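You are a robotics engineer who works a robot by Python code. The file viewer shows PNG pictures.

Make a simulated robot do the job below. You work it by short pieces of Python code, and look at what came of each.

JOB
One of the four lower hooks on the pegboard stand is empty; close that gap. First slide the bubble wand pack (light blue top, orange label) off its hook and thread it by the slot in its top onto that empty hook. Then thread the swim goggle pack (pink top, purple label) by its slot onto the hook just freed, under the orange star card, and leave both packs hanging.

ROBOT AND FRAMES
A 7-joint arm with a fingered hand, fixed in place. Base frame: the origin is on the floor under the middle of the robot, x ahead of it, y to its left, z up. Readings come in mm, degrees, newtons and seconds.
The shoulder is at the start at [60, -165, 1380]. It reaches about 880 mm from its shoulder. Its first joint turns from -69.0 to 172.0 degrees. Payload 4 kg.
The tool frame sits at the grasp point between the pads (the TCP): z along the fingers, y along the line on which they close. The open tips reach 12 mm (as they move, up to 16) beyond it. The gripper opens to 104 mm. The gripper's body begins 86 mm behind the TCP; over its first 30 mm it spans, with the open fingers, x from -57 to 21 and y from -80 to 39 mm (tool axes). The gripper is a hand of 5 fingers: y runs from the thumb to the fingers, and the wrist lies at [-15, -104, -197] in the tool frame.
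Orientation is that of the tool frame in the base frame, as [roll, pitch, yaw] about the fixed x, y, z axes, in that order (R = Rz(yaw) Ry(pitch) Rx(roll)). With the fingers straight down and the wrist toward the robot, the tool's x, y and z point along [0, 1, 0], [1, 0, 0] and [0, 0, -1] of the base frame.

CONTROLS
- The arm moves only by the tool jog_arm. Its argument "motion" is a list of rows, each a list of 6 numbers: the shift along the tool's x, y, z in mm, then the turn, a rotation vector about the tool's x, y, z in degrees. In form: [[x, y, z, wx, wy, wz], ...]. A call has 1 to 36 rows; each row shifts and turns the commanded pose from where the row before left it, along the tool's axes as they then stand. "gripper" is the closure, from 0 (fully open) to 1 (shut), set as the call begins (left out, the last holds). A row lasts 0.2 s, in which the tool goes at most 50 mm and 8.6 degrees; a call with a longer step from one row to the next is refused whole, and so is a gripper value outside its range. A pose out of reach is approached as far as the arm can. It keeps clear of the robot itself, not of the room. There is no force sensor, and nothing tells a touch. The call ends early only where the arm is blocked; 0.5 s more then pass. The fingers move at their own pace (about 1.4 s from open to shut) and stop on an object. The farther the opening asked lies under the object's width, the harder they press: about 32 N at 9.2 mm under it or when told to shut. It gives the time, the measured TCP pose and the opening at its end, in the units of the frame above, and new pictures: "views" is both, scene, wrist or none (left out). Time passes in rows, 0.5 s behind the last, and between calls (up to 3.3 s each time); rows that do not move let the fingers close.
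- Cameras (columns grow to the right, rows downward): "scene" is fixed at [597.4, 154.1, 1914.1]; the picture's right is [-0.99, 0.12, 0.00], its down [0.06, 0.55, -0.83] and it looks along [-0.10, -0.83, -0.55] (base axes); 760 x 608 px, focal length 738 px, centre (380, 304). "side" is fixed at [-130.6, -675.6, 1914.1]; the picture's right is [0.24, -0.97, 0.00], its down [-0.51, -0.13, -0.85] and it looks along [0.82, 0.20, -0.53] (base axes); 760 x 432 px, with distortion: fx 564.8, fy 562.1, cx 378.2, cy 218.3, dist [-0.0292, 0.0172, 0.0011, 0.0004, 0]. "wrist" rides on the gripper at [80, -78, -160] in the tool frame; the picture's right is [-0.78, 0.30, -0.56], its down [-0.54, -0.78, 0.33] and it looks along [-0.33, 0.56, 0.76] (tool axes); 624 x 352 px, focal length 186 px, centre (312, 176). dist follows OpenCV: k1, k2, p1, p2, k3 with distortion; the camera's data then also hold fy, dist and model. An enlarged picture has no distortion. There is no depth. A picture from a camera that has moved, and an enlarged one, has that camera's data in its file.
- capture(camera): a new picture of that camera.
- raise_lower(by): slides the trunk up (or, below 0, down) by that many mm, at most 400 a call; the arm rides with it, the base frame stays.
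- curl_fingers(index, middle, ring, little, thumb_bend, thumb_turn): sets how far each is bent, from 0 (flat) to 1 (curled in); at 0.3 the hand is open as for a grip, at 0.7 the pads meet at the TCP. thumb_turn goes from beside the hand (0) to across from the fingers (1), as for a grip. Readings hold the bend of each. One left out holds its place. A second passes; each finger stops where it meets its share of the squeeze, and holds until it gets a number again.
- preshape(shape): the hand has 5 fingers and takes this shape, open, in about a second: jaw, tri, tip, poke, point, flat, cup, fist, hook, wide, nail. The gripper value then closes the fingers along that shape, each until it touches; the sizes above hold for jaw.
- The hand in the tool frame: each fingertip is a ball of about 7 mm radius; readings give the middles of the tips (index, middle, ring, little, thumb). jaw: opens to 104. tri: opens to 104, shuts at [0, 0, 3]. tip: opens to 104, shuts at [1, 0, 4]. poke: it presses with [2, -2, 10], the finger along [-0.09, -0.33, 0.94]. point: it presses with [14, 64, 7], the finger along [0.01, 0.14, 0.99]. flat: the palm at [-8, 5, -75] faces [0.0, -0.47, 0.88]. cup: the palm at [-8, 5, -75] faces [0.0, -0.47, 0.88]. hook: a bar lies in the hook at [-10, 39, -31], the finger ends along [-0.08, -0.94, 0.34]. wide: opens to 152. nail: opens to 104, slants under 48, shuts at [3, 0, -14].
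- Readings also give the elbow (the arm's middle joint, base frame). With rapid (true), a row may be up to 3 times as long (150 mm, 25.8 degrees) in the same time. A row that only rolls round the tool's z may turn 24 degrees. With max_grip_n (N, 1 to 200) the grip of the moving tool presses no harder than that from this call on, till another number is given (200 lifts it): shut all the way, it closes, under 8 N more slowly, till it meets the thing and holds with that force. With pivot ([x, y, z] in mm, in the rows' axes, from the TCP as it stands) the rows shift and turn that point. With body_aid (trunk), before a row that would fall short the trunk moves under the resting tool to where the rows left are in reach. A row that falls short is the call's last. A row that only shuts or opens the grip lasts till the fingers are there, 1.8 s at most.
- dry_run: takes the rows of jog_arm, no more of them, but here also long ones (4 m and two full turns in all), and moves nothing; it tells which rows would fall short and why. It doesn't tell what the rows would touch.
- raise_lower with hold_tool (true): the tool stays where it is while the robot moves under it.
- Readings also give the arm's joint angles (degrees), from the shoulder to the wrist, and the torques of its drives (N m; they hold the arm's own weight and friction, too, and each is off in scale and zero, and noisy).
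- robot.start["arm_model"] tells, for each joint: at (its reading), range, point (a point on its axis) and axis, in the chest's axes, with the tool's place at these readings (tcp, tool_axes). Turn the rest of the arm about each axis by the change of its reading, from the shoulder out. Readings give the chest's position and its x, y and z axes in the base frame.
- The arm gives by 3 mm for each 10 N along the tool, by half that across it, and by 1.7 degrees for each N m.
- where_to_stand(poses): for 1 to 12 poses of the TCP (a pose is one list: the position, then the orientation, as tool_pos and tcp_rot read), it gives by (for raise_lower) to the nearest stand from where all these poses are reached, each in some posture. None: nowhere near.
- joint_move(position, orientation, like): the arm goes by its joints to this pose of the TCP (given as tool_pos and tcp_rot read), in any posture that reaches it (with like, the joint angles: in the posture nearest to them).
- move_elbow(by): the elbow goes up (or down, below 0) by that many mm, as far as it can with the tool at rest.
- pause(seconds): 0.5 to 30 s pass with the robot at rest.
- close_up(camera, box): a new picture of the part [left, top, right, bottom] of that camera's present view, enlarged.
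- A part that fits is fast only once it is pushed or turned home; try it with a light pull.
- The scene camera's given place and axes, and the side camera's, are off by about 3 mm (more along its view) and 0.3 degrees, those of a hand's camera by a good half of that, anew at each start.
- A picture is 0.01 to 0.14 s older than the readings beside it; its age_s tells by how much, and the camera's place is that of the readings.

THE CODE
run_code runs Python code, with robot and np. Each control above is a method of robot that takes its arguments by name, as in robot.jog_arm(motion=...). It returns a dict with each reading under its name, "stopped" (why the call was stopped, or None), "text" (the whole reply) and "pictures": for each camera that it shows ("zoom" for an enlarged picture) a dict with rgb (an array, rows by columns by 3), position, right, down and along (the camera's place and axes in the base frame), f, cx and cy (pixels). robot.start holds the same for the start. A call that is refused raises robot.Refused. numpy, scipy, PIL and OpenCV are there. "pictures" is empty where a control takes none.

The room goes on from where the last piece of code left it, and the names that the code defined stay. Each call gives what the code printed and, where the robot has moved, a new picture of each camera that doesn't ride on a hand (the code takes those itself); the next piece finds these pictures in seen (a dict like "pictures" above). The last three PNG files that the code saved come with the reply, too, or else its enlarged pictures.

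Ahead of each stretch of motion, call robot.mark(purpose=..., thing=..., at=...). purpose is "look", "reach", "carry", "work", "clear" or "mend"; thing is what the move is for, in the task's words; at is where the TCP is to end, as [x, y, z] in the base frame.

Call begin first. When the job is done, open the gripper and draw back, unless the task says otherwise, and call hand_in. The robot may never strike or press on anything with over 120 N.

Request:
begin()

```text
The code runs in /workdir/runs/start0.
time_s: 0.0
tool_pos: [263.5, -367.8, 1548.9]
tcp_rot: [180.0, 0.0, 90.0]
opening: 103.6
shape: jaw
bend: [0.3, 0.3, 0.3, 0.3, 0.3, 0.97]
fingertips: [[5.1, 57.3, 3.2], [-11.4, 59.5, 3.9], [-27.4, 59.0, 0.4], [-43.3, 57.5, -18.9], [0.1, -59.3, 2.2]]
joint angles: [32.2, 107.2, 33.5, 104.4, 115.3, -111.6, 25.1]
joint torques: [1.33, 10.77, 3.07, -2.81, -0.32, 0.54, 0.02]
elbow: [14.3, -485.6, 1483.5]
trunk travel left (down, up): [-875.0, 35.0]
chest position: [-0.2, -5.7, 1380.6]
chest axes: [[1.0, 0.0002, -0.0004], [-0.0002, 1.0, 0.0039], [0.0004, -0.0039, 1.0]]
at 0 s; pictures: scene, side
```

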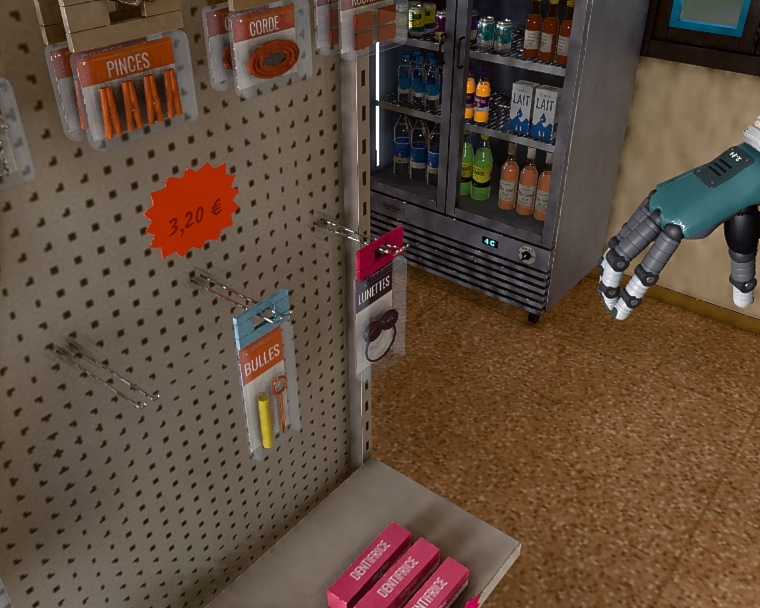

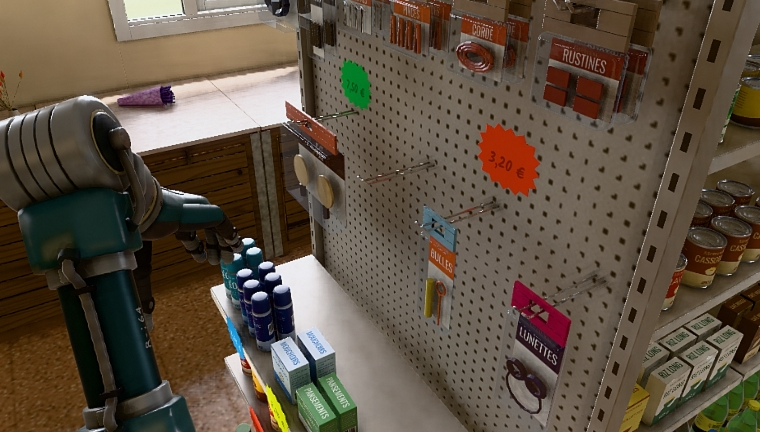

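```python
from PIL import Image
import json
print({k:v for k,v in robot.start.items() if k not in('pictures','text')})
for k,p in robot.start['pictures'].items():
    print(k,{a:b for a,b in p.items() if a!='rgb'})
def save(p,name):
    Image.fromarray(np.asarray(p['rgb']).astype(np.uint8)).save(name)
Z={}
def cu(cam,box,name):
    r=robot.close_up(camera=cam,box=box)
    p=r['pictures']['zoom']; Z[name]=p; save(p,name+'.png')
    print(name,p['rgb'].shape,{a:b for a,b in p.items() if a!='rgb'})
    return p
cu('scene',[180,255,310,359],'s_bub')
cu('scene',[300,200,430,304],'s_gog')
cu('scene',[40,320,170,424],'s_emp')
```

```text
{'stopped': None, 'time_s': 0.0, 'tool_pos': [263.5, -367.8, 1548.9], 'tcp_rot': [180.0, 0.0, 90.0], 'opening': 103.6, 'shape': 'jaw', 'bend': [0.3, 0.3, 0.3, 0.3, 0.3, 0.97], 'fingertips': [[5.1, 57.3, 3.2], [-11.4, 59.5, 3.9], [-27.4, 59.0, 0.4], [-43.3, 57.5, -18.9], [0.1, -59.3, 2.2]], 'joint angles': [32.2, 107.2, 33.5, 104.4, 115.3, -111.6, 25.1], 'joint torques': [1.33, 10.77, 3.07, -2.81, -0.32, 0.54, 0.02], 'elbow': [14.3, -485.6, 1483.5], 'trunk travel left (down, up)': [-875.0, 35.0], 'chest position': [-0.2, -5.7, 1380.6], 'chest axes': [[1.0, 0.0002, -0.0004], [-0.0002, 1.0, 0.0039], [0.0004, -0.0039, 1.0]], 'arm_model': {'at': [32.22, 107.24, 33.46, 104.45, 115.33, -111.6, 25.09], 'range': [[-66.0, 170.0], [-23.0, 147.0], [-147.0, 147.0], [2.0, 144.0], [-164.0, 164.0], [-115.0, 115.0], [-172.0, 172.0]], 'point': [[59.5, -89.7, 0.3], [59.5, -159.7, 0.6], [43.4, -257.0, 26.5], [14.3, -480.7, 104.8], [59.5, -457.4, 195.9], [157.6, -370.5, 369.6], [190.7, -370.8, 325.7]], 'axis': [[0.0, -1.0, 0.0039], [-0.8459, -0.0021, -0.5334], [-0.1581, -0.9541, 0.2544], [-0.8914, 0.2487, 0.3789], [0.4507, 0.3996, 0.7982], [0.3388, -0.9039, 0.2612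], [0.6019, -0.0051, -0.7985]], 'slides': [False, False, False, False, False, False, False], 'tcp': [262.0, -356.8, 172.3], 'tool_axes': [[-0.0003, 1.0, -0.0066], [1.0, 0.0003, 0.0002], [0.0002, -0.0066, -1.0]]}}
scene {'position': array([ 597.4,  154.1, 1914.1]), 'right': array([-0.9931,  0.1174,  0.    ]), 'down': array([ 0.0647,  0.5474, -0.8344]), 'along': array([-0.098 , -0.8286, -0.5512]), 'f': 737.5, 'cx': 380.0, 'cy': 304.0, 'age_s': 0.019}
wrist {'position': array([ 186. , -289.3, 1711.9]), 'right': array([ 0.296 , -0.7769,  0.5557]), 'down': array([-0.7766, -0.5345, -0.3334]), 'along': array([ 0.556 , -0.3329, -0.7615]), 'f': 186.0, 'cx': 312.0, 'cy': 176.0, 'age_s': 0.029}
side {'position': array([-130.6, -675.6, 1914.1]), 'right': array([ 0.2391, -0.971 ,  0.    ]), 'down': array([-0.5128, -0.1263, -0.8492]), 'along': array([ 0.8245,  0.203 , -0.5281]), 'f': 564.8, 'cx': 378.2, 'cy': 218.3, 'fy': 562.1, 'dist': array([-0.0292,  0.0172,  0.0011,  0.0004,  0.    ]), 'model': 'radial', 'age_s': 0.036}
s_bub (608, 760, 3) {'position': array([ 597.4,  154.1, 1914.1]), 'right': array([-0.9931,  0.1174,  0.    ]), 'down': array([ 0.0647,  0.5474, -0.8344]), 'along': array([-0.098 , -0.8286, -0.5512]), 'f': 4311.4, 'cx': 1169.2, 'cy': 286.5, 'age_s': 0.019}
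s_gog (608, 760, 3) {'position': array([ 597.4,  154.1, 1914.1]), 'right': array([-0.9931,  0.1174,  0.    ]), 'down': array([ 0.0647,  0.5474, -0.8344]), 'along': array([-0.098 , -0.8286, -0.5512]), 'f': 4311.4, 'cx': 467.7, 'cy': 608.0, 'age_s': 0.019}
s_emp (608, 760, 3) {'position': array([ 597.4,  154.1, 1914.1]), 'right': array([-0.9931,  0.1174,  0.    ]), 'down': array([ 0.0647,  0.5474, -0.8344]), 'along': array([-0.098 , -0.8286, -0.5512]), 'f': 4311.4, 'cx': 1987.7, 'cy': -93.5, 'age_s': 0.019}
at 0 s; pictures: s_bub.png, s_gog.png, s_emp.png
```

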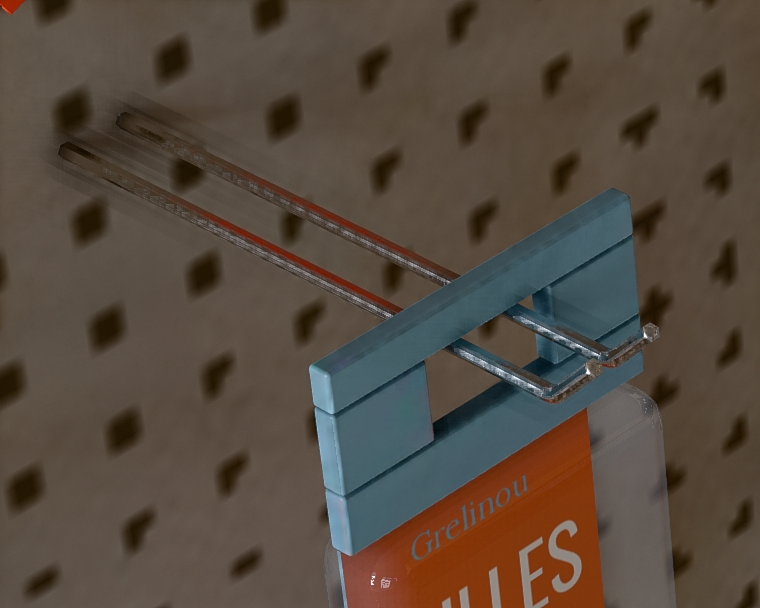

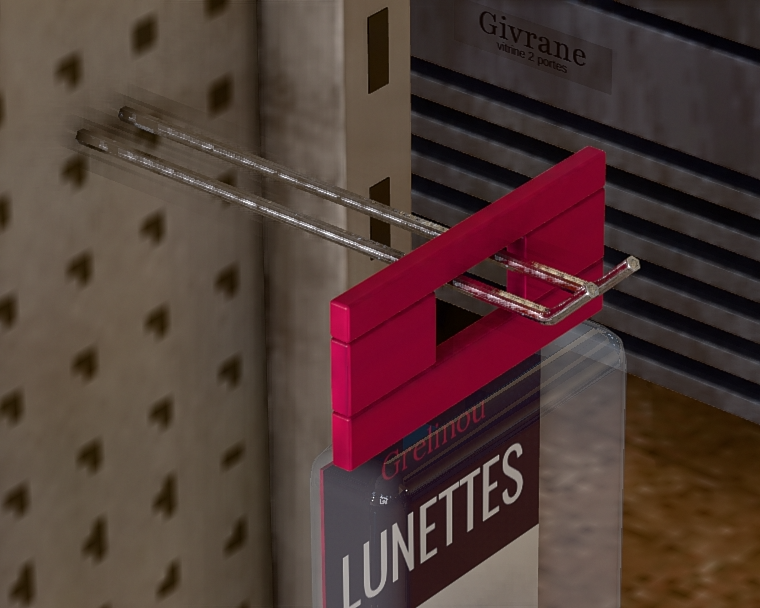

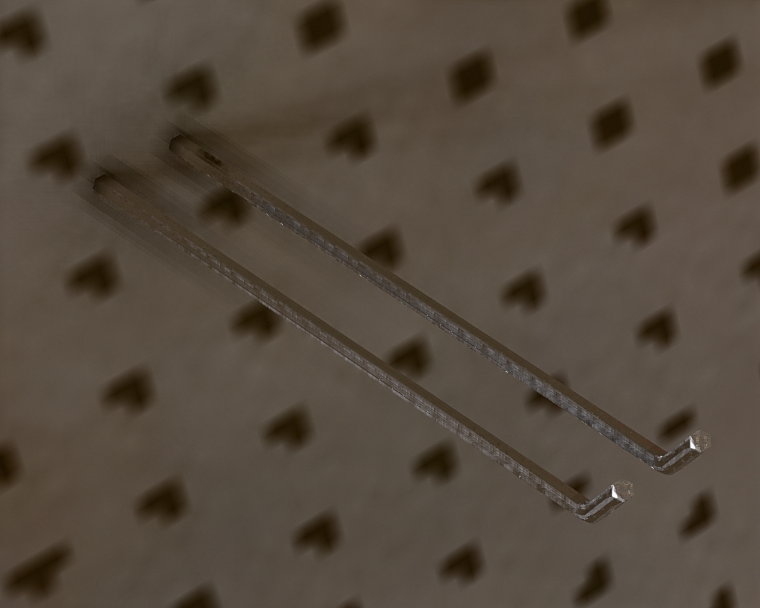

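```python
cu('side',[400,185,510,260],'d_bub')
cu('side',[500,260,620,340],'d_gog')
cu('side',[345,140,455,205],'d_emp')
```

```text
d_bub (434, 760, 3) {'position': array([-130.6, -675.6, 1914.1]), 'right': array([ 0.2391, -0.971 ,  0.    ]), 'down': array([-0.5128, -0.1263, -0.8492]), 'along': array([ 0.8245,  0.203 , -0.5281]), 'f': 3250.5, 'cx': -62.7, 'cy': 192.9, 'age_s': 0.036}
d_gog (434, 760, 3) {'position': array([-130.6, -675.6, 1914.1]), 'right': array([ 0.2391, -0.971 ,  0.    ]), 'down': array([-0.5128, -0.1263, -0.8492]), 'along': array([ 0.8245,  0.203 , -0.5281]), 'f': 3035.2, 'cx': -600.4, 'cy': -225.5, 'age_s': 0.036}
d_emp (434, 760, 3) {'position': array([-130.6, -675.6, 1914.1]), 'right': array([ 0.2391, -0.971 ,  0.    ]), 'down': array([-0.5128, -0.1263, -0.8492]), 'along': array([ 0.8245,  0.203 , -0.5281]), 'f': 3745.3, 'cx': 235.2, 'cy': 522.7, 'age_s': 0.036}
at 0 s; pictures: d_bub.png, d_gog.png, d_emp.png
```

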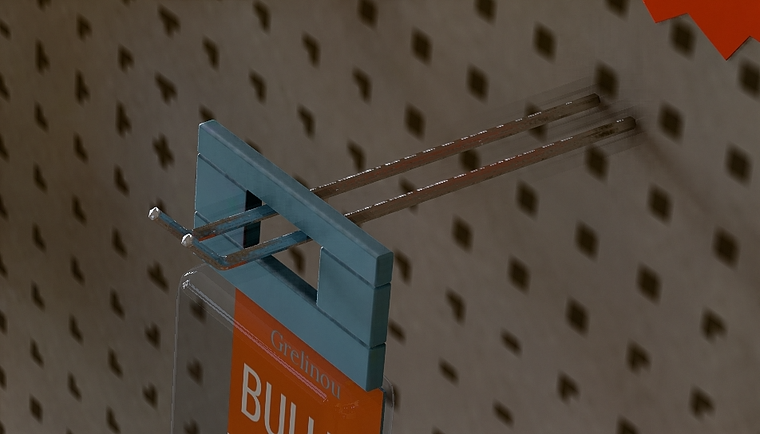

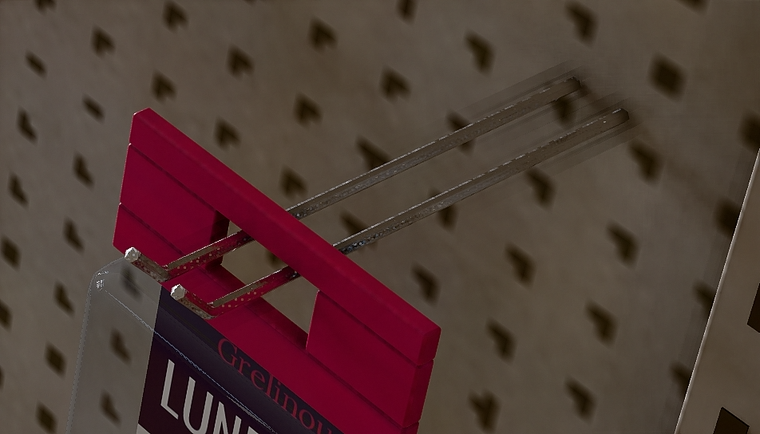

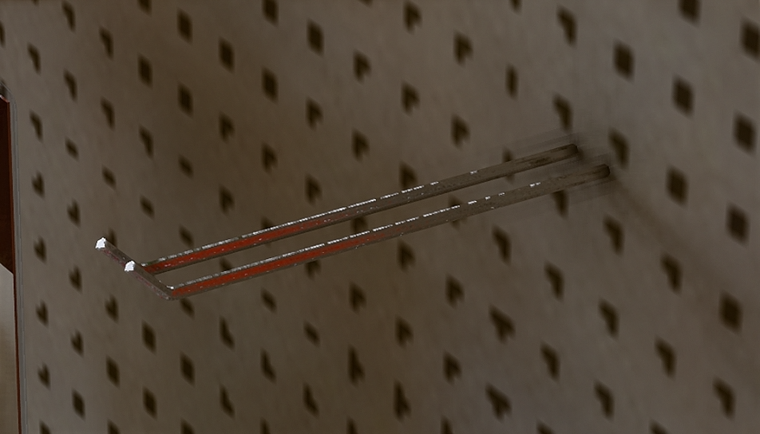

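```python
def ray(p,uv):
    d=np.array(p['along'])+np.array(p['right'])*(uv[0]-p['cx'])/p['f']+np.array(p['down'])*(uv[1]-p['cy'])/p.get('fy',p['f'])
    return np.array(p['position'],float),d/np.linalg.norm(d)
def tri(*obs):
    A=np.zeros((3,3));b=np.zeros(3);rs=[ray(p,uv) for p,uv in obs]
    for o,d in rs:
        M=np.eye(3)-np.outer(d,d);A+=M;b+=M@o
    x=np.linalg.solve(A,b)
    return x,[float(np.linalg.norm(np.cross(x-o,d))) for o,d in rs]
def proj(p,X):
    v=np.array(X)-p['position'];z=v@p['along']
    return np.array([p['cx']+p['f']*(v@p['right'])/z,p['cy']+p.get('fy',p['f'])*(v@p['down'])/z])
np.set_printoptions(precision=1,suppress=True)
P={}
data={'bub':{'rootA':((64,151),(597,99)),'rootB':((122,121),(632,123)),'bendA':((551,394),(191,237)),'bendB':((609,358),(224,264)),'tipA':((593,369),(154,213)),'tipB':((651,332),(187,240)),
'topA':((327,373),(199,124)),'topB':((630,197),(379,257)),'botA':((351,556),(194,243)),'botB':((643,371),(367,391)),'slotA_top':((426,360),(246,190)),'slotA_bot':((434,441),(244,248)),'slotB_top':((552,285),(321,247)),'slotB_bot':((558,362),(316,303))},
'gog':{'rootA':((82,137),(576,84)),'rootB':((125,115),(624,116)),'bendA':((547,317),(166,274)),'bendB':((591,290),(211,310)),'tipA':((591,289),(132,255)),'tipB':((633,264),(178,292)),
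'topA':((349,307),(135,113)),'topB':((605,152),(424,337)),'botA':((351,471),(113,247)),'slotA_top':((436,293),(216,209)),'slotA_bot':((436,361),(209,266)),'slotB_top':((526,236),(318,290)),'slotB_bot':((526,302),(306,347))},
'emp':{'rootA':((101,184),(574,150)),'rootB':((177,144),(606,171)),'bendA':((586,513),(142,271)),'bendB':((664,465),(171,294)),'tipA':((622,491),(101,243)),'tipB':((700,441),(130,266))}}
for k,dd in data.items():
    P[k]={}
    for n,(a,b) in dd.items():
        x,e=tri((Z['s_'+k],a),(Z['d_'+k],b));P[k][n]=x
        print(k,n,x,np.round(e,1))
cu('scene',[160,275,400,467],'s_bubw')
cu('scene',[280,210,490,378],'s_gogw')
cu('side',[370,190,610,425],'d_w')
```

```text
bub rootA [ 741.7 -666.7 1420.8] [1.3 1.3]
bub rootB [ 730.2 -677.9 1420.7] [1.5 1.5]
bub bendA [ 636.3 -561.3 1420.7] [1.4 1.4]
bub bendB [ 624.6 -572.6 1420.8] [1.4 1.4]
bub tipA [ 627.2 -551.8 1432.7] [1.2 1.2]
bub tipB [ 615.6 -563.2 1432.8] [1.3 1.3]
bub topA [ 678.8 -555.7 1432.7] [1.7 1.7]
bub topB [ 619.3 -615.3 1432.6] [0.9 0.9]
bub botA [ 679.3 -555.2 1389.8] [0.3 0.3]
bub botB [ 619.4 -615.3 1388.1] [1.2 1.2]
bub slotA_top [ 661.1 -572.8 1423.1] [1.4 1.4]
bub slotA_bot [ 661.4 -573.1 1403. ] [1.3 1.3]
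bub slotB_top [ 636.1 -597.9 1423. ] [1.2 1.2]
bub slotB_bot [ 636.3 -597.6 1403.9] [1.2 1.2]
gog rootA [ 579.3 -828.7 1410.4] [0.7 0.7]
gog rootB [ 567.9 -840.  1410.3] [0.7 0.7]
gog bendA [ 474.3 -723.5 1410.3] [0.8 0.8]
gog bendB [ 462.4 -734.4 1410.9] [0.6 0.6]
gog tipA [ 465.3 -714.2 1422.3] [0.9 0.9]
gog tipB [ 453.8 -725.3 1422.3] [0.7 0.7]
gog topA [ 522.1 -712.6 1422.3] [0.7 0.7]
gog topB [ 452.1 -782.5 1422.1] [0.9 0.9]
gog botA [ 522.  -712.7 1377.4] [1.2 1.2]
gog slotA_top [ 499.6 -734.7 1412.5] [0.4 0.4]
gog slotA_bot [ 499.6 -735.5 1393.5] [0.3 0.3]
gog slotB_top [ 474.6 -759.8 1412.4] [0.7 0.7]
gog slotB_bot [ 474.4 -759.8 1394. ] [0.8 0.8]
emp rootA [ 874.2 -533.5 1419.5] [2.1 2.1]
emp rootB [ 862.8 -545.  1419.4] [2.1 2.1]
emp bendA [ 769.2 -428.1 1419.1] [1.9 1.9]
emp bendB [ 757.7 -439.5 1419.1] [1.7 1.7]
emp tipA [ 759.9 -418.9 1431.4] [1.7 1.7]
emp tipB [ 748.5 -430.4 1431.5] [1.7 1.7]
s_bubw (608, 760, 3) {'position': array([ 597.4,  154.1, 1914.1]), 'right': array([-1. ,  0.1,  0. ]), 'down': array([ 0.1,  0.5, -0.8]), 'along': array([-0.1, -0.8, -0.6]), 'f': 2335.3, 'cx': 696.7, 'cy': 91.8, 'age_s': 0.019}
s_gogw (608, 760, 3) {'position': array([ 597.4,  154.1, 1914.1]), 'right': array([-1. ,  0.1,  0. ]), 'down': array([ 0.1,  0.5, -0.8]), 'along': array([-0.1, -0.8, -0.6]), 'f': 2669.0, 'cx': 361.9, 'cy': 340.2, 'age_s': 0.019}
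d_w (434, 760, 3) {'position': array([-130.6, -675.6, 1914.1]), 'right': array([ 0.2, -1. ,  0. ]), 'down': array([-0.5, -0.1, -0.8]), 'along': array([ 0.8,  0.2, -0.5]), 'f': 1032.8, 'cx': 174.3, 'cy': 52.3, 'age_s': 0.036}
at 0 s; pictures: s_bubw.png, s_gogw.png, d_w.png
```

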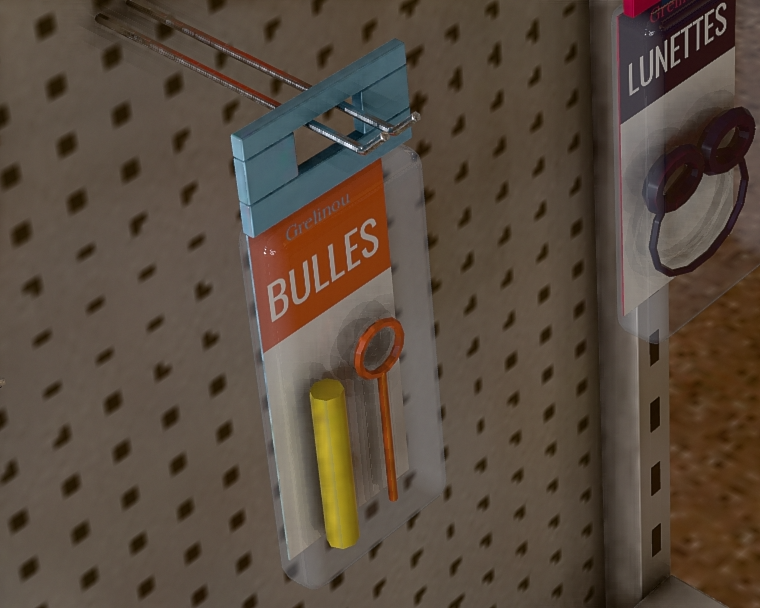

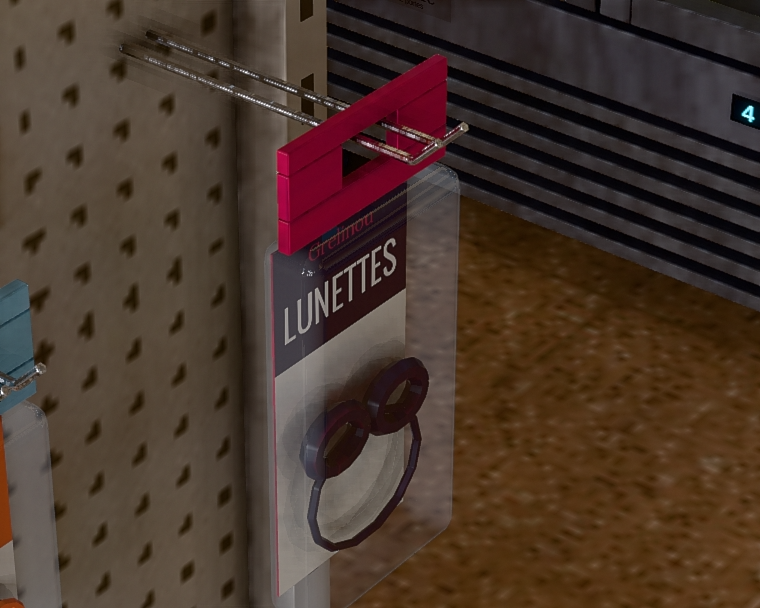

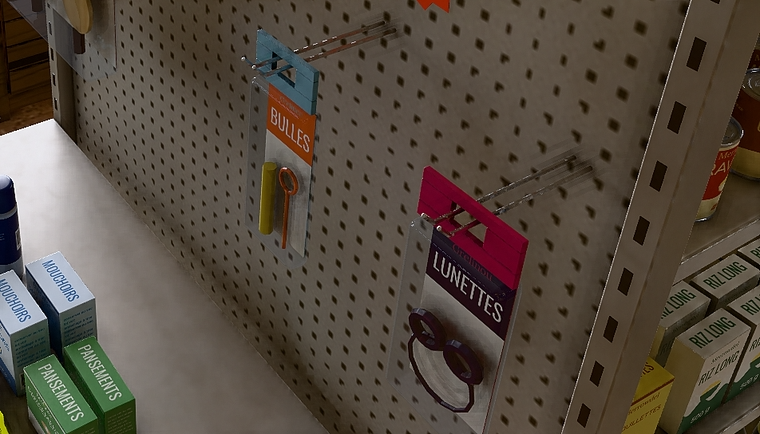

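```python
U=np.array([1,1,0])/2**.5; N=np.array([1,-1,0])/2**.5; ZZ=np.array([0,0,1.])
def B(x): x=np.array(x); return np.array([x@U,x@N,x[2]])
def W(u,n,z): return u*U+n*N+z*ZZ
for k in P:
    for n,x in P[k].items(): print(k,n,B(x))
def bright(name,g=0.6):
    a=Z[name]['rgb']/255.; Image.fromarray((255*a**g).astype(np.uint8)).resize((int(a.shape[1]*1.5),int(a.shape[0]*1.5)),Image.LANCZOS).save(name+'.png')
cu('scene',[190,330,360,466],'s_b2');bright('s_b2')
cu('side',[340,225,540,339],'d_b2');bright('d_b2')
cu('side',[420,300,640,426],'d_g2');bright('d_g2')
```

```text
bub rootA [  53.   995.9 1420.8]
bub rootB [  36.9  995.7 1420.7]
bub bendA [  53.   846.8 1420.7]
bub bendB [  36.8  846.6 1420.8]
bub tipA [  53.3  833.7 1432.7]
bub tipB [  37.   833.6 1432.8]
bub topA [  87.   872.9 1432.7]
bub topB [   2.8  873.  1432.6]
bub botA [  87.8  872.9 1389.8]
bub botB [   2.9  873.1 1388.1]
bub slotA_top [  62.4  872.4 1423.1]
bub slotA_bot [  62.4  872.9 1403. ]
bub slotB_top [  27.   872.5 1423. ]
bub slotB_bot [  27.4  872.5 1403.9]
gog rootA [-176.3  995.6 1410.4]
gog rootB [-192.4  995.5 1410.3]
gog bendA [-176.2  847.  1410.3]
gog bendB [-192.4  846.3 1410.9]
gog tipA [-176.   834.  1422.3]
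gog tipB [-192.   833.8 1422.3]
gog topA [-134.7  873.  1422.3]
gog topB [-233.6  873.  1422.1]
gog botA [-134.8  873.1 1377.4]
gog slotA_top [-166.3  872.8 1412.5]
gog slotA_bot [-166.8  873.4 1393.5]
gog slotB_top [-201.6  872.9 1412.4]
gog slotB_bot [-201.8  872.7 1394. ]
emp rootA [ 240.9  995.4 1419.5]
emp rootB [ 224.7  995.5 1419.4]
emp bendA [ 241.1  846.6 1419.1]
emp bendB [ 225.   846.6 1419.1]
emp tipA [ 241.1  833.5 1431.4]
emp tipB [ 224.9  833.6 1431.5]
s_b2 (608, 760, 3) {'position': array([ 597.4,  154.1, 1914.1]), 'right': array([-1. ,  0.1,  0. ]), 'down': array([ 0.1,  0.5, -0.8]), 'along': array([-0.1, -0.8, -0.6]), 'f': 3296.9, 'cx': 849.4, 'cy': -116.2, 'age_s': 0.019}
d_b2 (434, 760, 3) {'position': array([-130.6, -675.6, 1914.1]), 'right': array([ 0.2, -1. ,  0. ]), 'down': array([-0.5, -0.1, -0.8]), 'along': array([ 0.8,  0.2, -0.5]), 'f': 2135.9, 'cx': 145.4, 'cy': -25.3, 'age_s': 0.036}
d_g2 (434, 760, 3) {'position': array([-130.6, -675.6, 1914.1]), 'right': array([ 0.2, -1. ,  0. ]), 'down': array([-0.5, -0.1, -0.8]), 'along': array([ 0.8,  0.2, -0.5]), 'f': 1918.5, 'cx': -138.8, 'cy': -279.1, 'age_s': 0.036}
at 0 s; pictures: s_b2.png, d_b2.png, d_g2.png
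```

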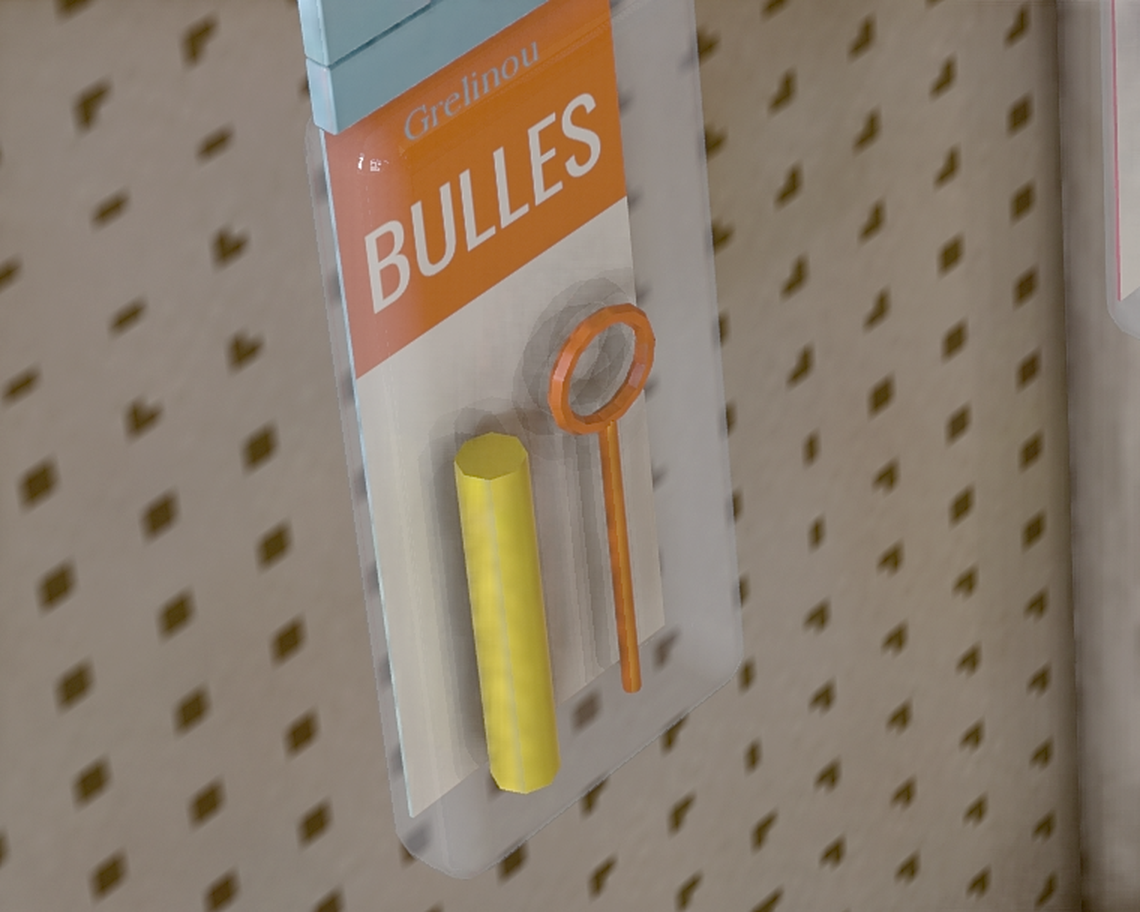

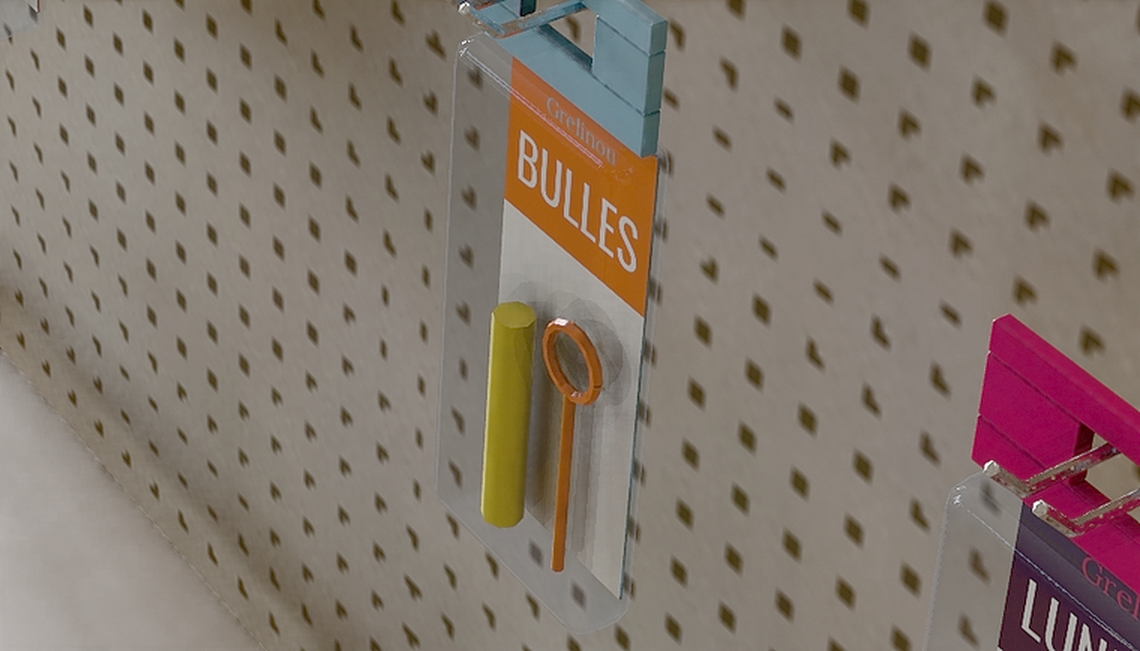

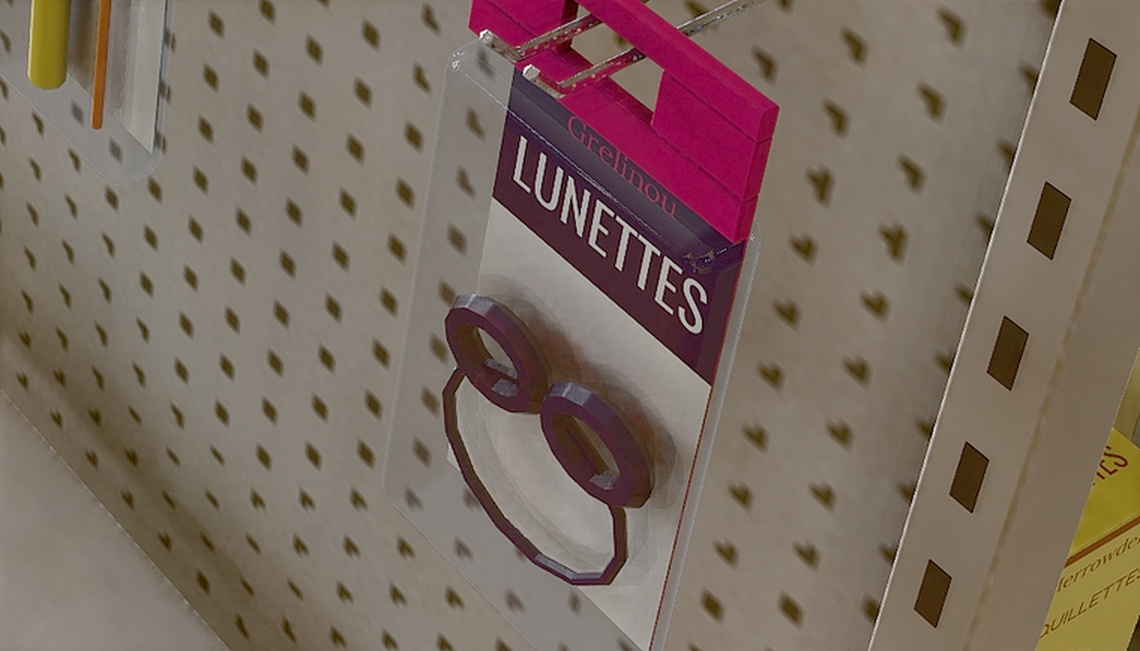

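```python
def hit(p,uv,axis,val):
    o,d=ray(p,uv);t=(val-o@axis)/(d@axis);return B(o+t*d)
s=lambda a:(a[0]/1.5,a[1]/1.5)
print(B(tri((Z['s_b2'],s((357,379))),(Z['d_b2'],s((503,198))))[0]))
print(B(tri((Z['s_b2'],s((627,196))),(Z['d_b2'],s((644,316))))[0]))
print(B(tri((Z['s_b2'],s((665,625))),(Z['d_b2'],s((620,598))))[0]))
print('yellow top',B(tri((Z['s_b2'],s((491,455))),(Z['d_b2'],s((514,316))))[0]))
print('stick bottom',B(tri((Z['s_b2'],s((632,690))),(Z['d_b2'],s((557,569))))[0]))
for uv in [(305,150),(396,830),(695,0),(743,660),(470,877)]:
    print('scene',uv,[hit(Z['s_b2'],s(uv),U,u) for u in ((87.5,) if uv[0]<500 else (2.5,))])
for uv in [(457,50),(437,490),(668,170),(632,600),(585,633)]:
    print('side',uv,[hit(Z['d_b2'],s(uv),U,u) for u in ((87.5,) if uv[0]<500 else (2.5,))])
print('gog')
for uv in [(447,60),(385,480),(762,240),(670,640)]:
    print('side',uv,[hit(Z['d_g2'],s(uv),U,u) for u in ((-134.7,) if uv[0]<500 else (-233.7,))])
for uv in [(265,255),(271,595),(460,180),(452,520)]:
    print('scene',uv,[hit(Z['s_gogw'],uv,U,u) for u in ((-134.7,) if uv[0]<400 else (-233.7,))])
print(B(tri((Z['s_gogw'],(275,376)),(Z['d_g2'],s((492,198))))[0]),B(tri((Z['s_gogw'],(406,289)),(Z['d_g2'],s((711,386))))[0]))
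print(hit(Z['s_gogw'],(280,594),N,878))
# shelf
sc=robot.start['pictures']['scene'];sd=robot.start['pictures']['side']
print('shelf back corner',hit(sc,(372,459),N,996), hit(sd,(312,255),N,996))
save(robot.start['pictures']['wrist'],'w0.png')
print('shoulder',B([60,-165,1380]),'tcp',B(robot.start['tool_pos']))
```

```text
[  80.2  884.4 1321.9]
[   9.3  884.7 1322.1]
[   9.1  885.1 1209.4]
yellow top [  58.5  874.8 1293.8]
stick bottom [  28.7  875.  1211.4]
scene (305, 150) [array([  87.5,  882.6, 1382. ])]
scene (396, 830) [array([  87.5,  882.9, 1214.7])]
scene (695, 0) [array([   2.5,  869.5, 1372.9])]
scene (743, 660) [array([   2.5,  870.7, 1204.4])]
scene (470, 877) [array([  87.5,  862.2, 1214.9])]
side (457, 50) [array([  87.5,  867.9, 1377.4])]
side (437, 490) [array([  87.5,  868.3, 1201.8])]
side (668, 170) [array([   2.5,  882.2, 1379.4])]
side (632, 600) [array([   2.5,  883.5, 1213.4])]
side (585, 633) [array([   2.5,  865.5, 1208.3])]
gog
side (447, 60) [array([-134.7,  865.8, 1367.9])]
side (385, 480) [array([-134.7,  867.8, 1192.7])]
side (762, 240) [array([-233.7,  884.3, 1372.4])]
side (670, 640) [array([-233.7,  887. , 1211.5])]
scene (265, 255) [array([-134.7,  886.3, 1373.7])]
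scene (271, 595) [array([-134.7,  887.4, 1205.2])]
scene (460, 180) [array([-233.7,  865.8, 1369.5])]
scene (452, 520) [array([-233.7,  865.9, 1195.8])]
[-141.7  887.3 1311.5] [-227.2  887.4 1311.1]
[-129.6  878.  1213.7]
shelf back corner [-307.9  996.   820.3] [869.8 996.  805.2]
shoulder [ -74.2  159.1 1380. ] tcp [ -73.8  446.4 1548.9]
at 0 s; pictures: w0.png
```

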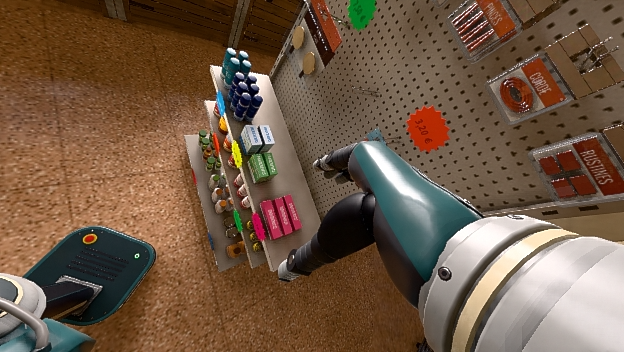

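```python
from scipy.spatial.transform import Rotation as Rot, Slerp
def R_of(rpy): return Rot.from_euler('xyz',rpy,degrees=True).as_matrix()
def rpy_of(R): return Rot.from_matrix(R).as_euler('xyz',degrees=True)
RG=np.column_stack([ZZ,-U,N]); RG2=np.column_stack([-ZZ,U,N])
print(np.linalg.det(RG),rpy_of(RG),rpy_of(RG2))
def rows_between(p0,R0,poses):
    rows=[];p=np.array(p0,float);R=R0
    for q,Rq in poses:
        rows.append(list(R.T@(q-p))+list(Rot.from_matrix(R.T@Rq).as_rotvec(degrees=True)));p=q;R=Rq
    return [[float(v) for v in r] for r in rows]
p0=np.array(robot.start['tool_pos']);R0=R_of(robot.start['tcp_rot'])
for RR in (RG,RG2):
    pts=[W(45,800,1345),W(45,875,1345),W(45,790,1355),W(233,790,1355),W(233,890,1345),W(233,790,1345),W(-184,790,1335),W(-184,875,1335)]
    print(robot.where_to_stand(poses=[list(map(float,q))+list(map(float,rpy_of(RR))) for q in pts])['text'])
    r=robot.dry_run(motion=rows_between(p0,R0,[(q,RR) for q in pts]));print(r['text'])
```

```text
solution.py:74: UserWarning: Gimbal lock detected. Setting third angle to zero since it is not possible to uniquely determine all angles.
0.9999999999999999 [135. -90.   0.] [45. 90.  0.]
by: None
would fall short: row 5 (row 5: joint 7 at its end (1 is at the shoulder); short by 24.0 mm and 0.0 degrees; another posture of the arm reaches the last pose; with body_aid the robot looks for a place from which the rows are in reach)
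fingertips at the last pose, as now bent (base frame): [[449.0, -791.0, 1342.0], [449.0, -793.0, 1325.0], [446.0, -790.0, 1308.0], [434.0, -775.0, 1293.0], [531.0, -708.0, 1336.0]]
by: 0.0
every row is in reach
fingertips at the last pose, as now bent (base frame): [[531.0, -709.0, 1330.0], [532.0, -709.0, 1347.0], [530.0, -706.0, 1364.0], [515.0, -694.0, 1379.0], [448.0, -791.0, 1336.0]]
at 0 s; pictures: scene, side
```

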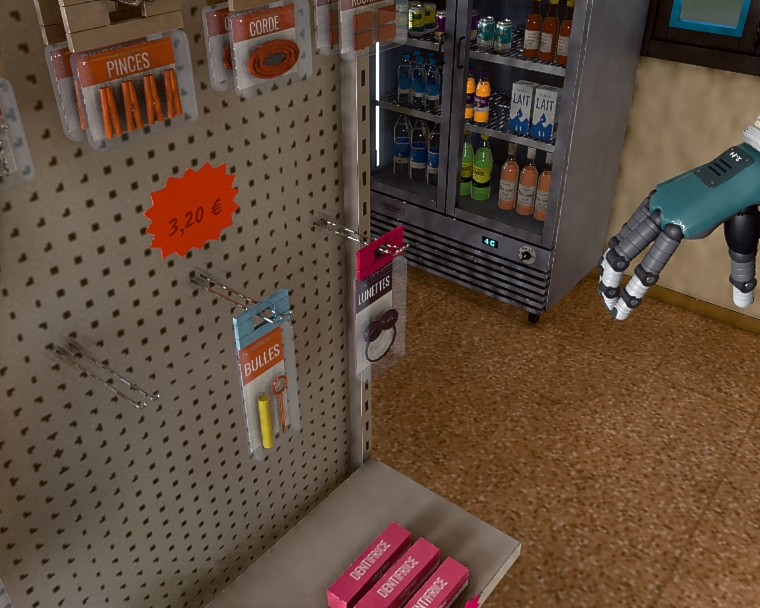

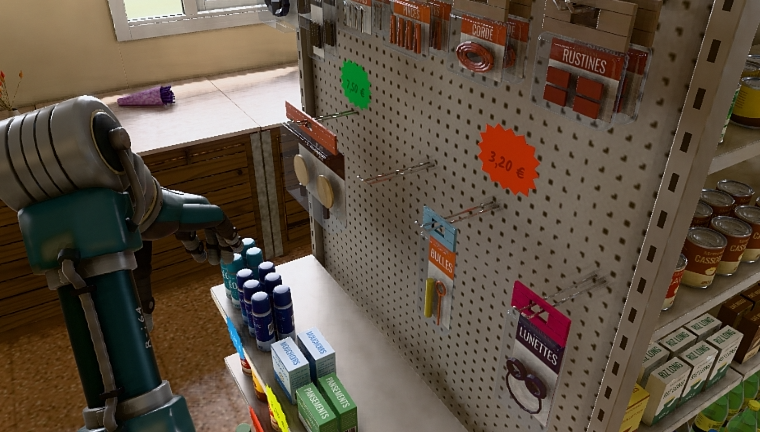

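```python
import warnings; warnings.filterwarnings('ignore')
from scipy.optimize import least_squares
AM=robot.start['arm_model']
CP=np.array(robot.start['chest position']);CA=np.array(robot.start['chest axes']).T
def fk(q,dz=0):
    R=np.eye(3);t=np.zeros(3);pts=[]
    for i in range(7):
        p=np.array(AM['point'][i]);a=np.array(AM['axis'][i]);a=a/np.linalg.norm(a)
        pts.append(CP+CA@(R@p+t)+[0,0,dz])
        Ri=Rot.from_rotvec(a*np.radians(q[i]-AM['at'][i])).as_matrix()
        t=R@(p-Ri@p)+t;R=R@Ri
    return CP+CA@(R@np.array(AM['tcp'])+t)+[0,0,dz],CA@R@np.array(AM['tool_axes']).T,pts
print(fk(AM['at'])[:2])
rg=np.array(AM['range'])
def ik(p,R,q0,w=0.02):
    def f(q):
        a,b,_=fk(q);return np.r_[a-p,3*Rot.from_matrix(b.T@R).as_rotvec(degrees=True),w*(q-q0)]
    r=least_squares(f,np.clip(q0,rg[:,0]+1e-3,rg[:,1]-1e-3),bounds=(rg[:,0],rg[:,1]));return r.x,np.linalg.norm(r.fun[:6])
def interp(p0,R0,p1,R1,n):
    sl=Slerp([0,1],Rot.from_matrix([R0,R1]))
    return [(p0+(p1-p0)*k/n,sl(k/n).as_matrix()) for k in range(1,n+1)]
for RR in (RG,RG2):
    print('angle',np.degrees(Rot.from_matrix(R0.T@RR).magnitude()))
    q=np.array(AM['at']);pp,Rp=p0,R0
    for tgt in [W(45,800,1330),W(45,875,1330),W(233,790,1340),W(233,890,1330),W(-184,790,1320),W(-184,875,1320)]:
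        for a,b in interp(pp,Rp,tgt,RR,12): q,e=ik(a,b,q)
        pp,Rp=tgt,RR
        pts=fk(q)[2]
        print(B(tgt),q,round(e,1),'elbow',B(pts[3]),'wrist',B(pts[5]))
```

```text
(array([ 261.9, -363.1, 1551.4]), array([[-0.,  1., -0.],
       [ 1.,  0., -0.],
       [-0., -0., -1.]]))
angle 148.60028519008094
[  45.  800. 1330.] [ 37.2  18.6   6.6  88.3 -66.4 -76.8 141.5] 0.0 elbow [  -4.8  385.6 1136.4] wrist [ 149.4  602.8 1315. ]
[  45.  875. 1330.] [ 47.3  22.1   5.7  68.1 -67.  -70.  150.1] 0.0 elbow [   6.   423.6 1182.2] wrist [ 149.4  677.8 1315. ]
[ 233.  790. 1340.] [ 57.7   4.8  -6.1  56.1 -79.5 -85.  156.5] 0.0 elbow [ 116.7  387.3 1216.1] wrist [ 337.4  592.8 1325. ]
[ 233.  890. 1330.] [ 74.7   7.    5.3  20.9 -89.9 -70.4 172. ] 14.8 elbow [ 128.3  423.  1310.8] wrist [ 320.1  679.6 1322.5]
[-184.  790. 1320.] [ 21.2  22.5  40.4 103.4 -46.3 -55.8 123.1] 0.0 elbow [ -86.1  348.2 1097.8] wrist [ -79.6  592.8 1305. ]
[-184.  875. 1320.] [ 31.9  29.1  36.5  82.  -52.4 -48.8 131.8] 0.0 elbow [ -80.7  401.7 1141.9] wrist [ -79.6  677.8 1305. ]
angle 98.42105811814942
[  45.  800. 1330.] [  3.8  60.5  17.2 102.3  38.7 -26.7 -68.1] 0.0 elbow [-265.   391.1 1219.6] wrist [ -59.3  602.8 1345. ]
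[  45.  875. 1330.] [ 23.1  68.   -5.9  83.2  52.8 -15.5 -76.3] 0.0 elbow [-248.4  430.1 1269.4] wrist [ -59.3  677.8 1345. ]
[ 233.  790. 1340.] [ 38.4  36.2  -7.7  93.9  12.9 -40.4 -66.7] 0.0 elbow [ -83.1  431.3 1176.4] wrist [ 128.7  592.8 1355. ]
[ 233.  890. 1330.] [ 52.   38.9 -17.1  67.   26.8 -24.3 -76.9] 0.0 elbow [ -65.   464.4 1230.4] wrist [ 128.7  692.8 1345. ]
[-184.  790. 1320.] [ -25.3   52.2   61.9   92.5  100.9  -37.1 -131.4] 0.0 elbow [-325.2  303.9 1200.8] wrist [-288.3  592.8 1335. ]
[-184.  875. 1320.] [  -7.6   62.5   45.6   70.3  110.6  -37.9 -145.3] 0.0 elbow [-296.5  373.1 1235.6] wrist [-288.3  677.8 1335. ]
at 0 s; pictures: none, as the robot has not moved
```

```python
import cv2
def tips(r):
    R=R_of(r['tcp_rot']);return [np.array(r['tool_pos'])+R@np.array(t) for t in r['fingertips']]
def draw(p,name,pts=(),lines=(),g=0.7,sc=1.0,rad=None):
    a=(255*(p['rgb']/255.)**g).astype(np.uint8)
    a=cv2.resize(a,None,fx=sc,fy=sc,interpolation=cv2.INTER_CUBIC)
    for X in pts:
        uv=proj(p,X)*sc; d=(np.array(X)-p['position'])@p['along']
        r=3 if rad is None else rad*p['f']/d*sc
        cv2.circle(a,(int(uv[0]*16),int(uv[1]*16)),int(r*16),(0,255,0),1,cv2.LINE_AA,4)
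    for X,Y in lines:
        a1=proj(p,X)*sc;a2=proj(p,Y)*sc
        cv2.line(a,(int(a1[0]*16),int(a1[1]*16)),(int(a2[0]*16),int(a2[1]*16)),(255,255,0),1,cv2.LINE_AA,4)
    Image.fromarray(a).save(name+'.png')
def cu(cam,box,name=None):
    p=robot.close_up(camera=cam,box=[int(v) for v in box])['pictures']['zoom']
    if name: Z[name]=p
    return p
T=tips(robot.start)
draw(cu('scene',[585,215,760,355],'s_h0'),'s_h0',T,rad=7)
draw(cu('side',[120,190,300,330],'d_h0'),'d_h0',T,rad=7)
draw(cu('side',[260,85,400,240],'d_n'),'d_n')
print(hit(sd,(335,135),N,876),hit(sd,(286,103),N,876))
```

```text
[ 416.  876. 1438.] [ 676.   876.  1426.1]
at 0 s; pictures: s_h0.png, d_h0.png, d_n.png
```

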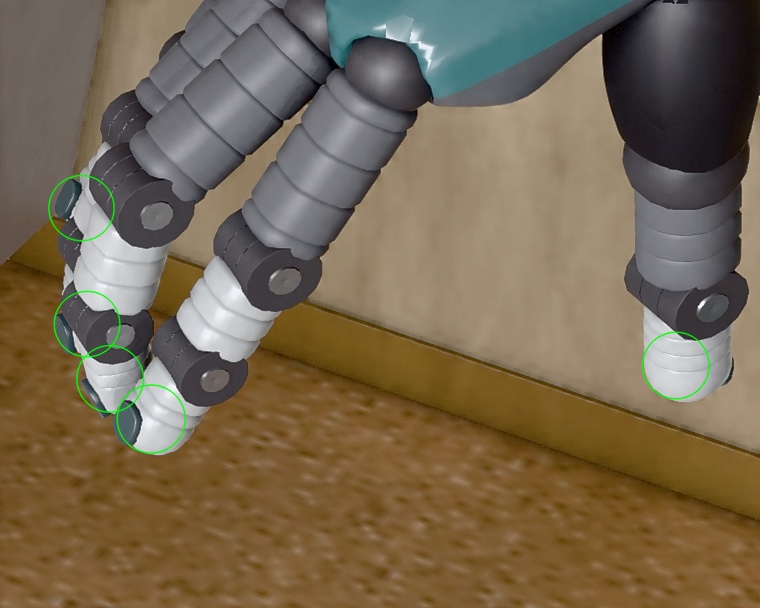

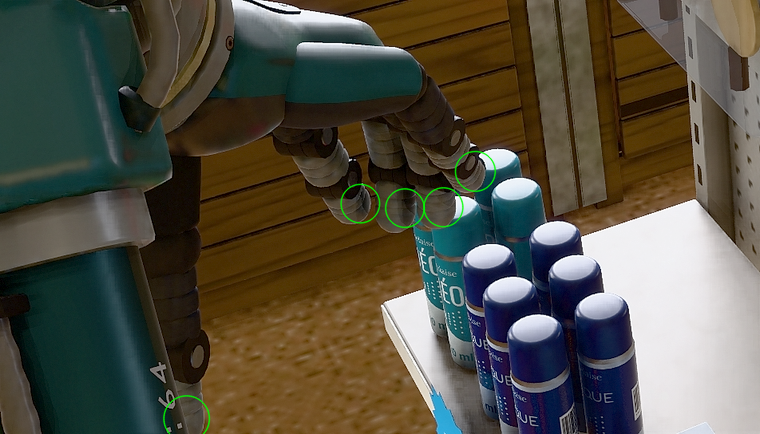

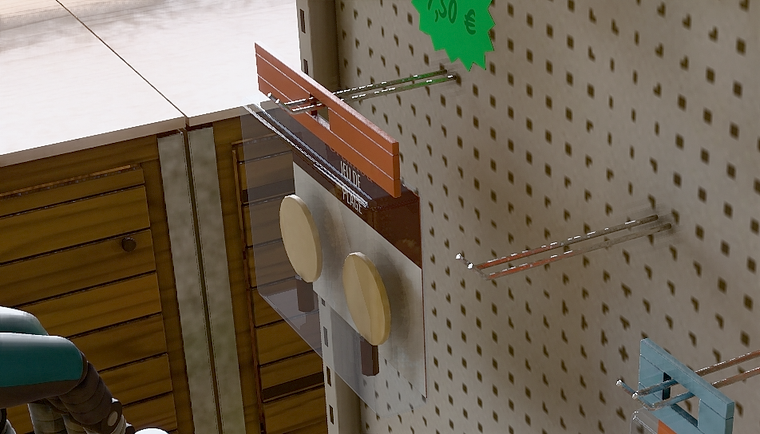

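```python
cmd={'p':p0.copy(),'R':R0.copy()}
def ease(t): return t*t*(3-2*t)
def bez(cs,t):
    cs=[np.array(c,float) for c in cs]
    while len(cs)>1: cs=[a+(b-a)*t for a,b in zip(cs,cs[1:])]
    return cs[0]
last={}
def report(r):
    last['r']=r
    R=R_of(r['tcp_rot'])
    print('stopped',r['stopped'],'t',r['time_s'],'tcpB',B(r['tool_pos']),'cmdB',B(cmd['p']),'rot err(tool)',np.round(Rot.from_matrix(cmd['R'].T@R).as_rotvec(degrees=True),2).tolist(),'open',r['opening'])
    print(' joints',r['joint angles'],'torq',r['joint torques'],'elbowB',B(r['elbow']),'chest',r['chest position'])
    print(' tips',r['fingertips'],'bend',r['bend'])
def go(poses,dry=False,**kw):
    rows=rows_between(cmd['p'],cmd['R'],poses);a=np.array(rows)
    if dry:
        print(len(rows),'max step',np.linalg.norm(a[:,:3],axis=1).max(),np.linalg.norm(a[:,3:],axis=1).max())
        print(robot.dry_run(motion=rows)['text']);return
    r=robot.jog_arm(motion=rows,**kw)
    cmd['p'],cmd['R']=np.array(poses[-1][0],float),poses[-1][1]
    report(r);return r
def mark(purpose,thing,at): robot.mark(purpose=purpose,thing=thing,at=[float(v) for v in at])
n=20;sl=Slerp([0,1],Rot.from_matrix([R0,RG2]))
cs=[p0,W(10,580,1420),W(45,690,1325),W(45,835,1325)]
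path=[(bez(cs,ease(k/n)),sl(ease(min(1,k/(n-2)))).as_matrix()) for k in range(1,n+1)]
go(path,dry=True)
mark('reach','bubble wand pack',path[-1][0])
r=go(path,gripper=0,views='wrist')
save(r['pictures']['wrist'],'w1.png')
T=tips(r)
draw(cu('scene',[200,270,400,430],'s_h1'),'s_h1',T,rad=7)
draw(cu('side',[340,190,560,330],'d_h1'),'d_h1',T,rad=7)
```

```text
20 max step 35.71329196887106 8.168002765635176
every row is in reach
fingertips at the last pose, as now bent (base frame): [[664.0, -519.0, 1320.0], [666.0, -519.0, 1337.0], [663.0, -516.0, 1354.0], [648.0, -504.0, 1369.0], [581.0, -601.0, 1326.0]]
stopped None t 5.1 tcpB [  46.5  834.5 1324.4] cmdB [  45.  835. 1325.] rot err(tool) [0.2, 0.0, 0.0] open 103.9
 joints [10.1, 62.1, 10.9, 95.5, 42.4, -23.6, -71.5] torq [7.71, 13.4, 6.16, 2.67, -0.04, 0.85, 0.07] elbowB [-254.3  407.5 1230.2] chest [1.9, -6.3, 1381.5]
 tips [[5.1, 57.3, 3.2], [-11.4, 59.5, 3.9], [-27.4, 59.0, 0.4], [-43.3, 57.5, -18.9], [0.1, -59.3, 2.2]] bend [0.3, 0.3, 0.3, 0.3, 0.3, 0.97]
at 5 s; pictures: scene, side, w1.png, s_h1.png, d_h1.png
```

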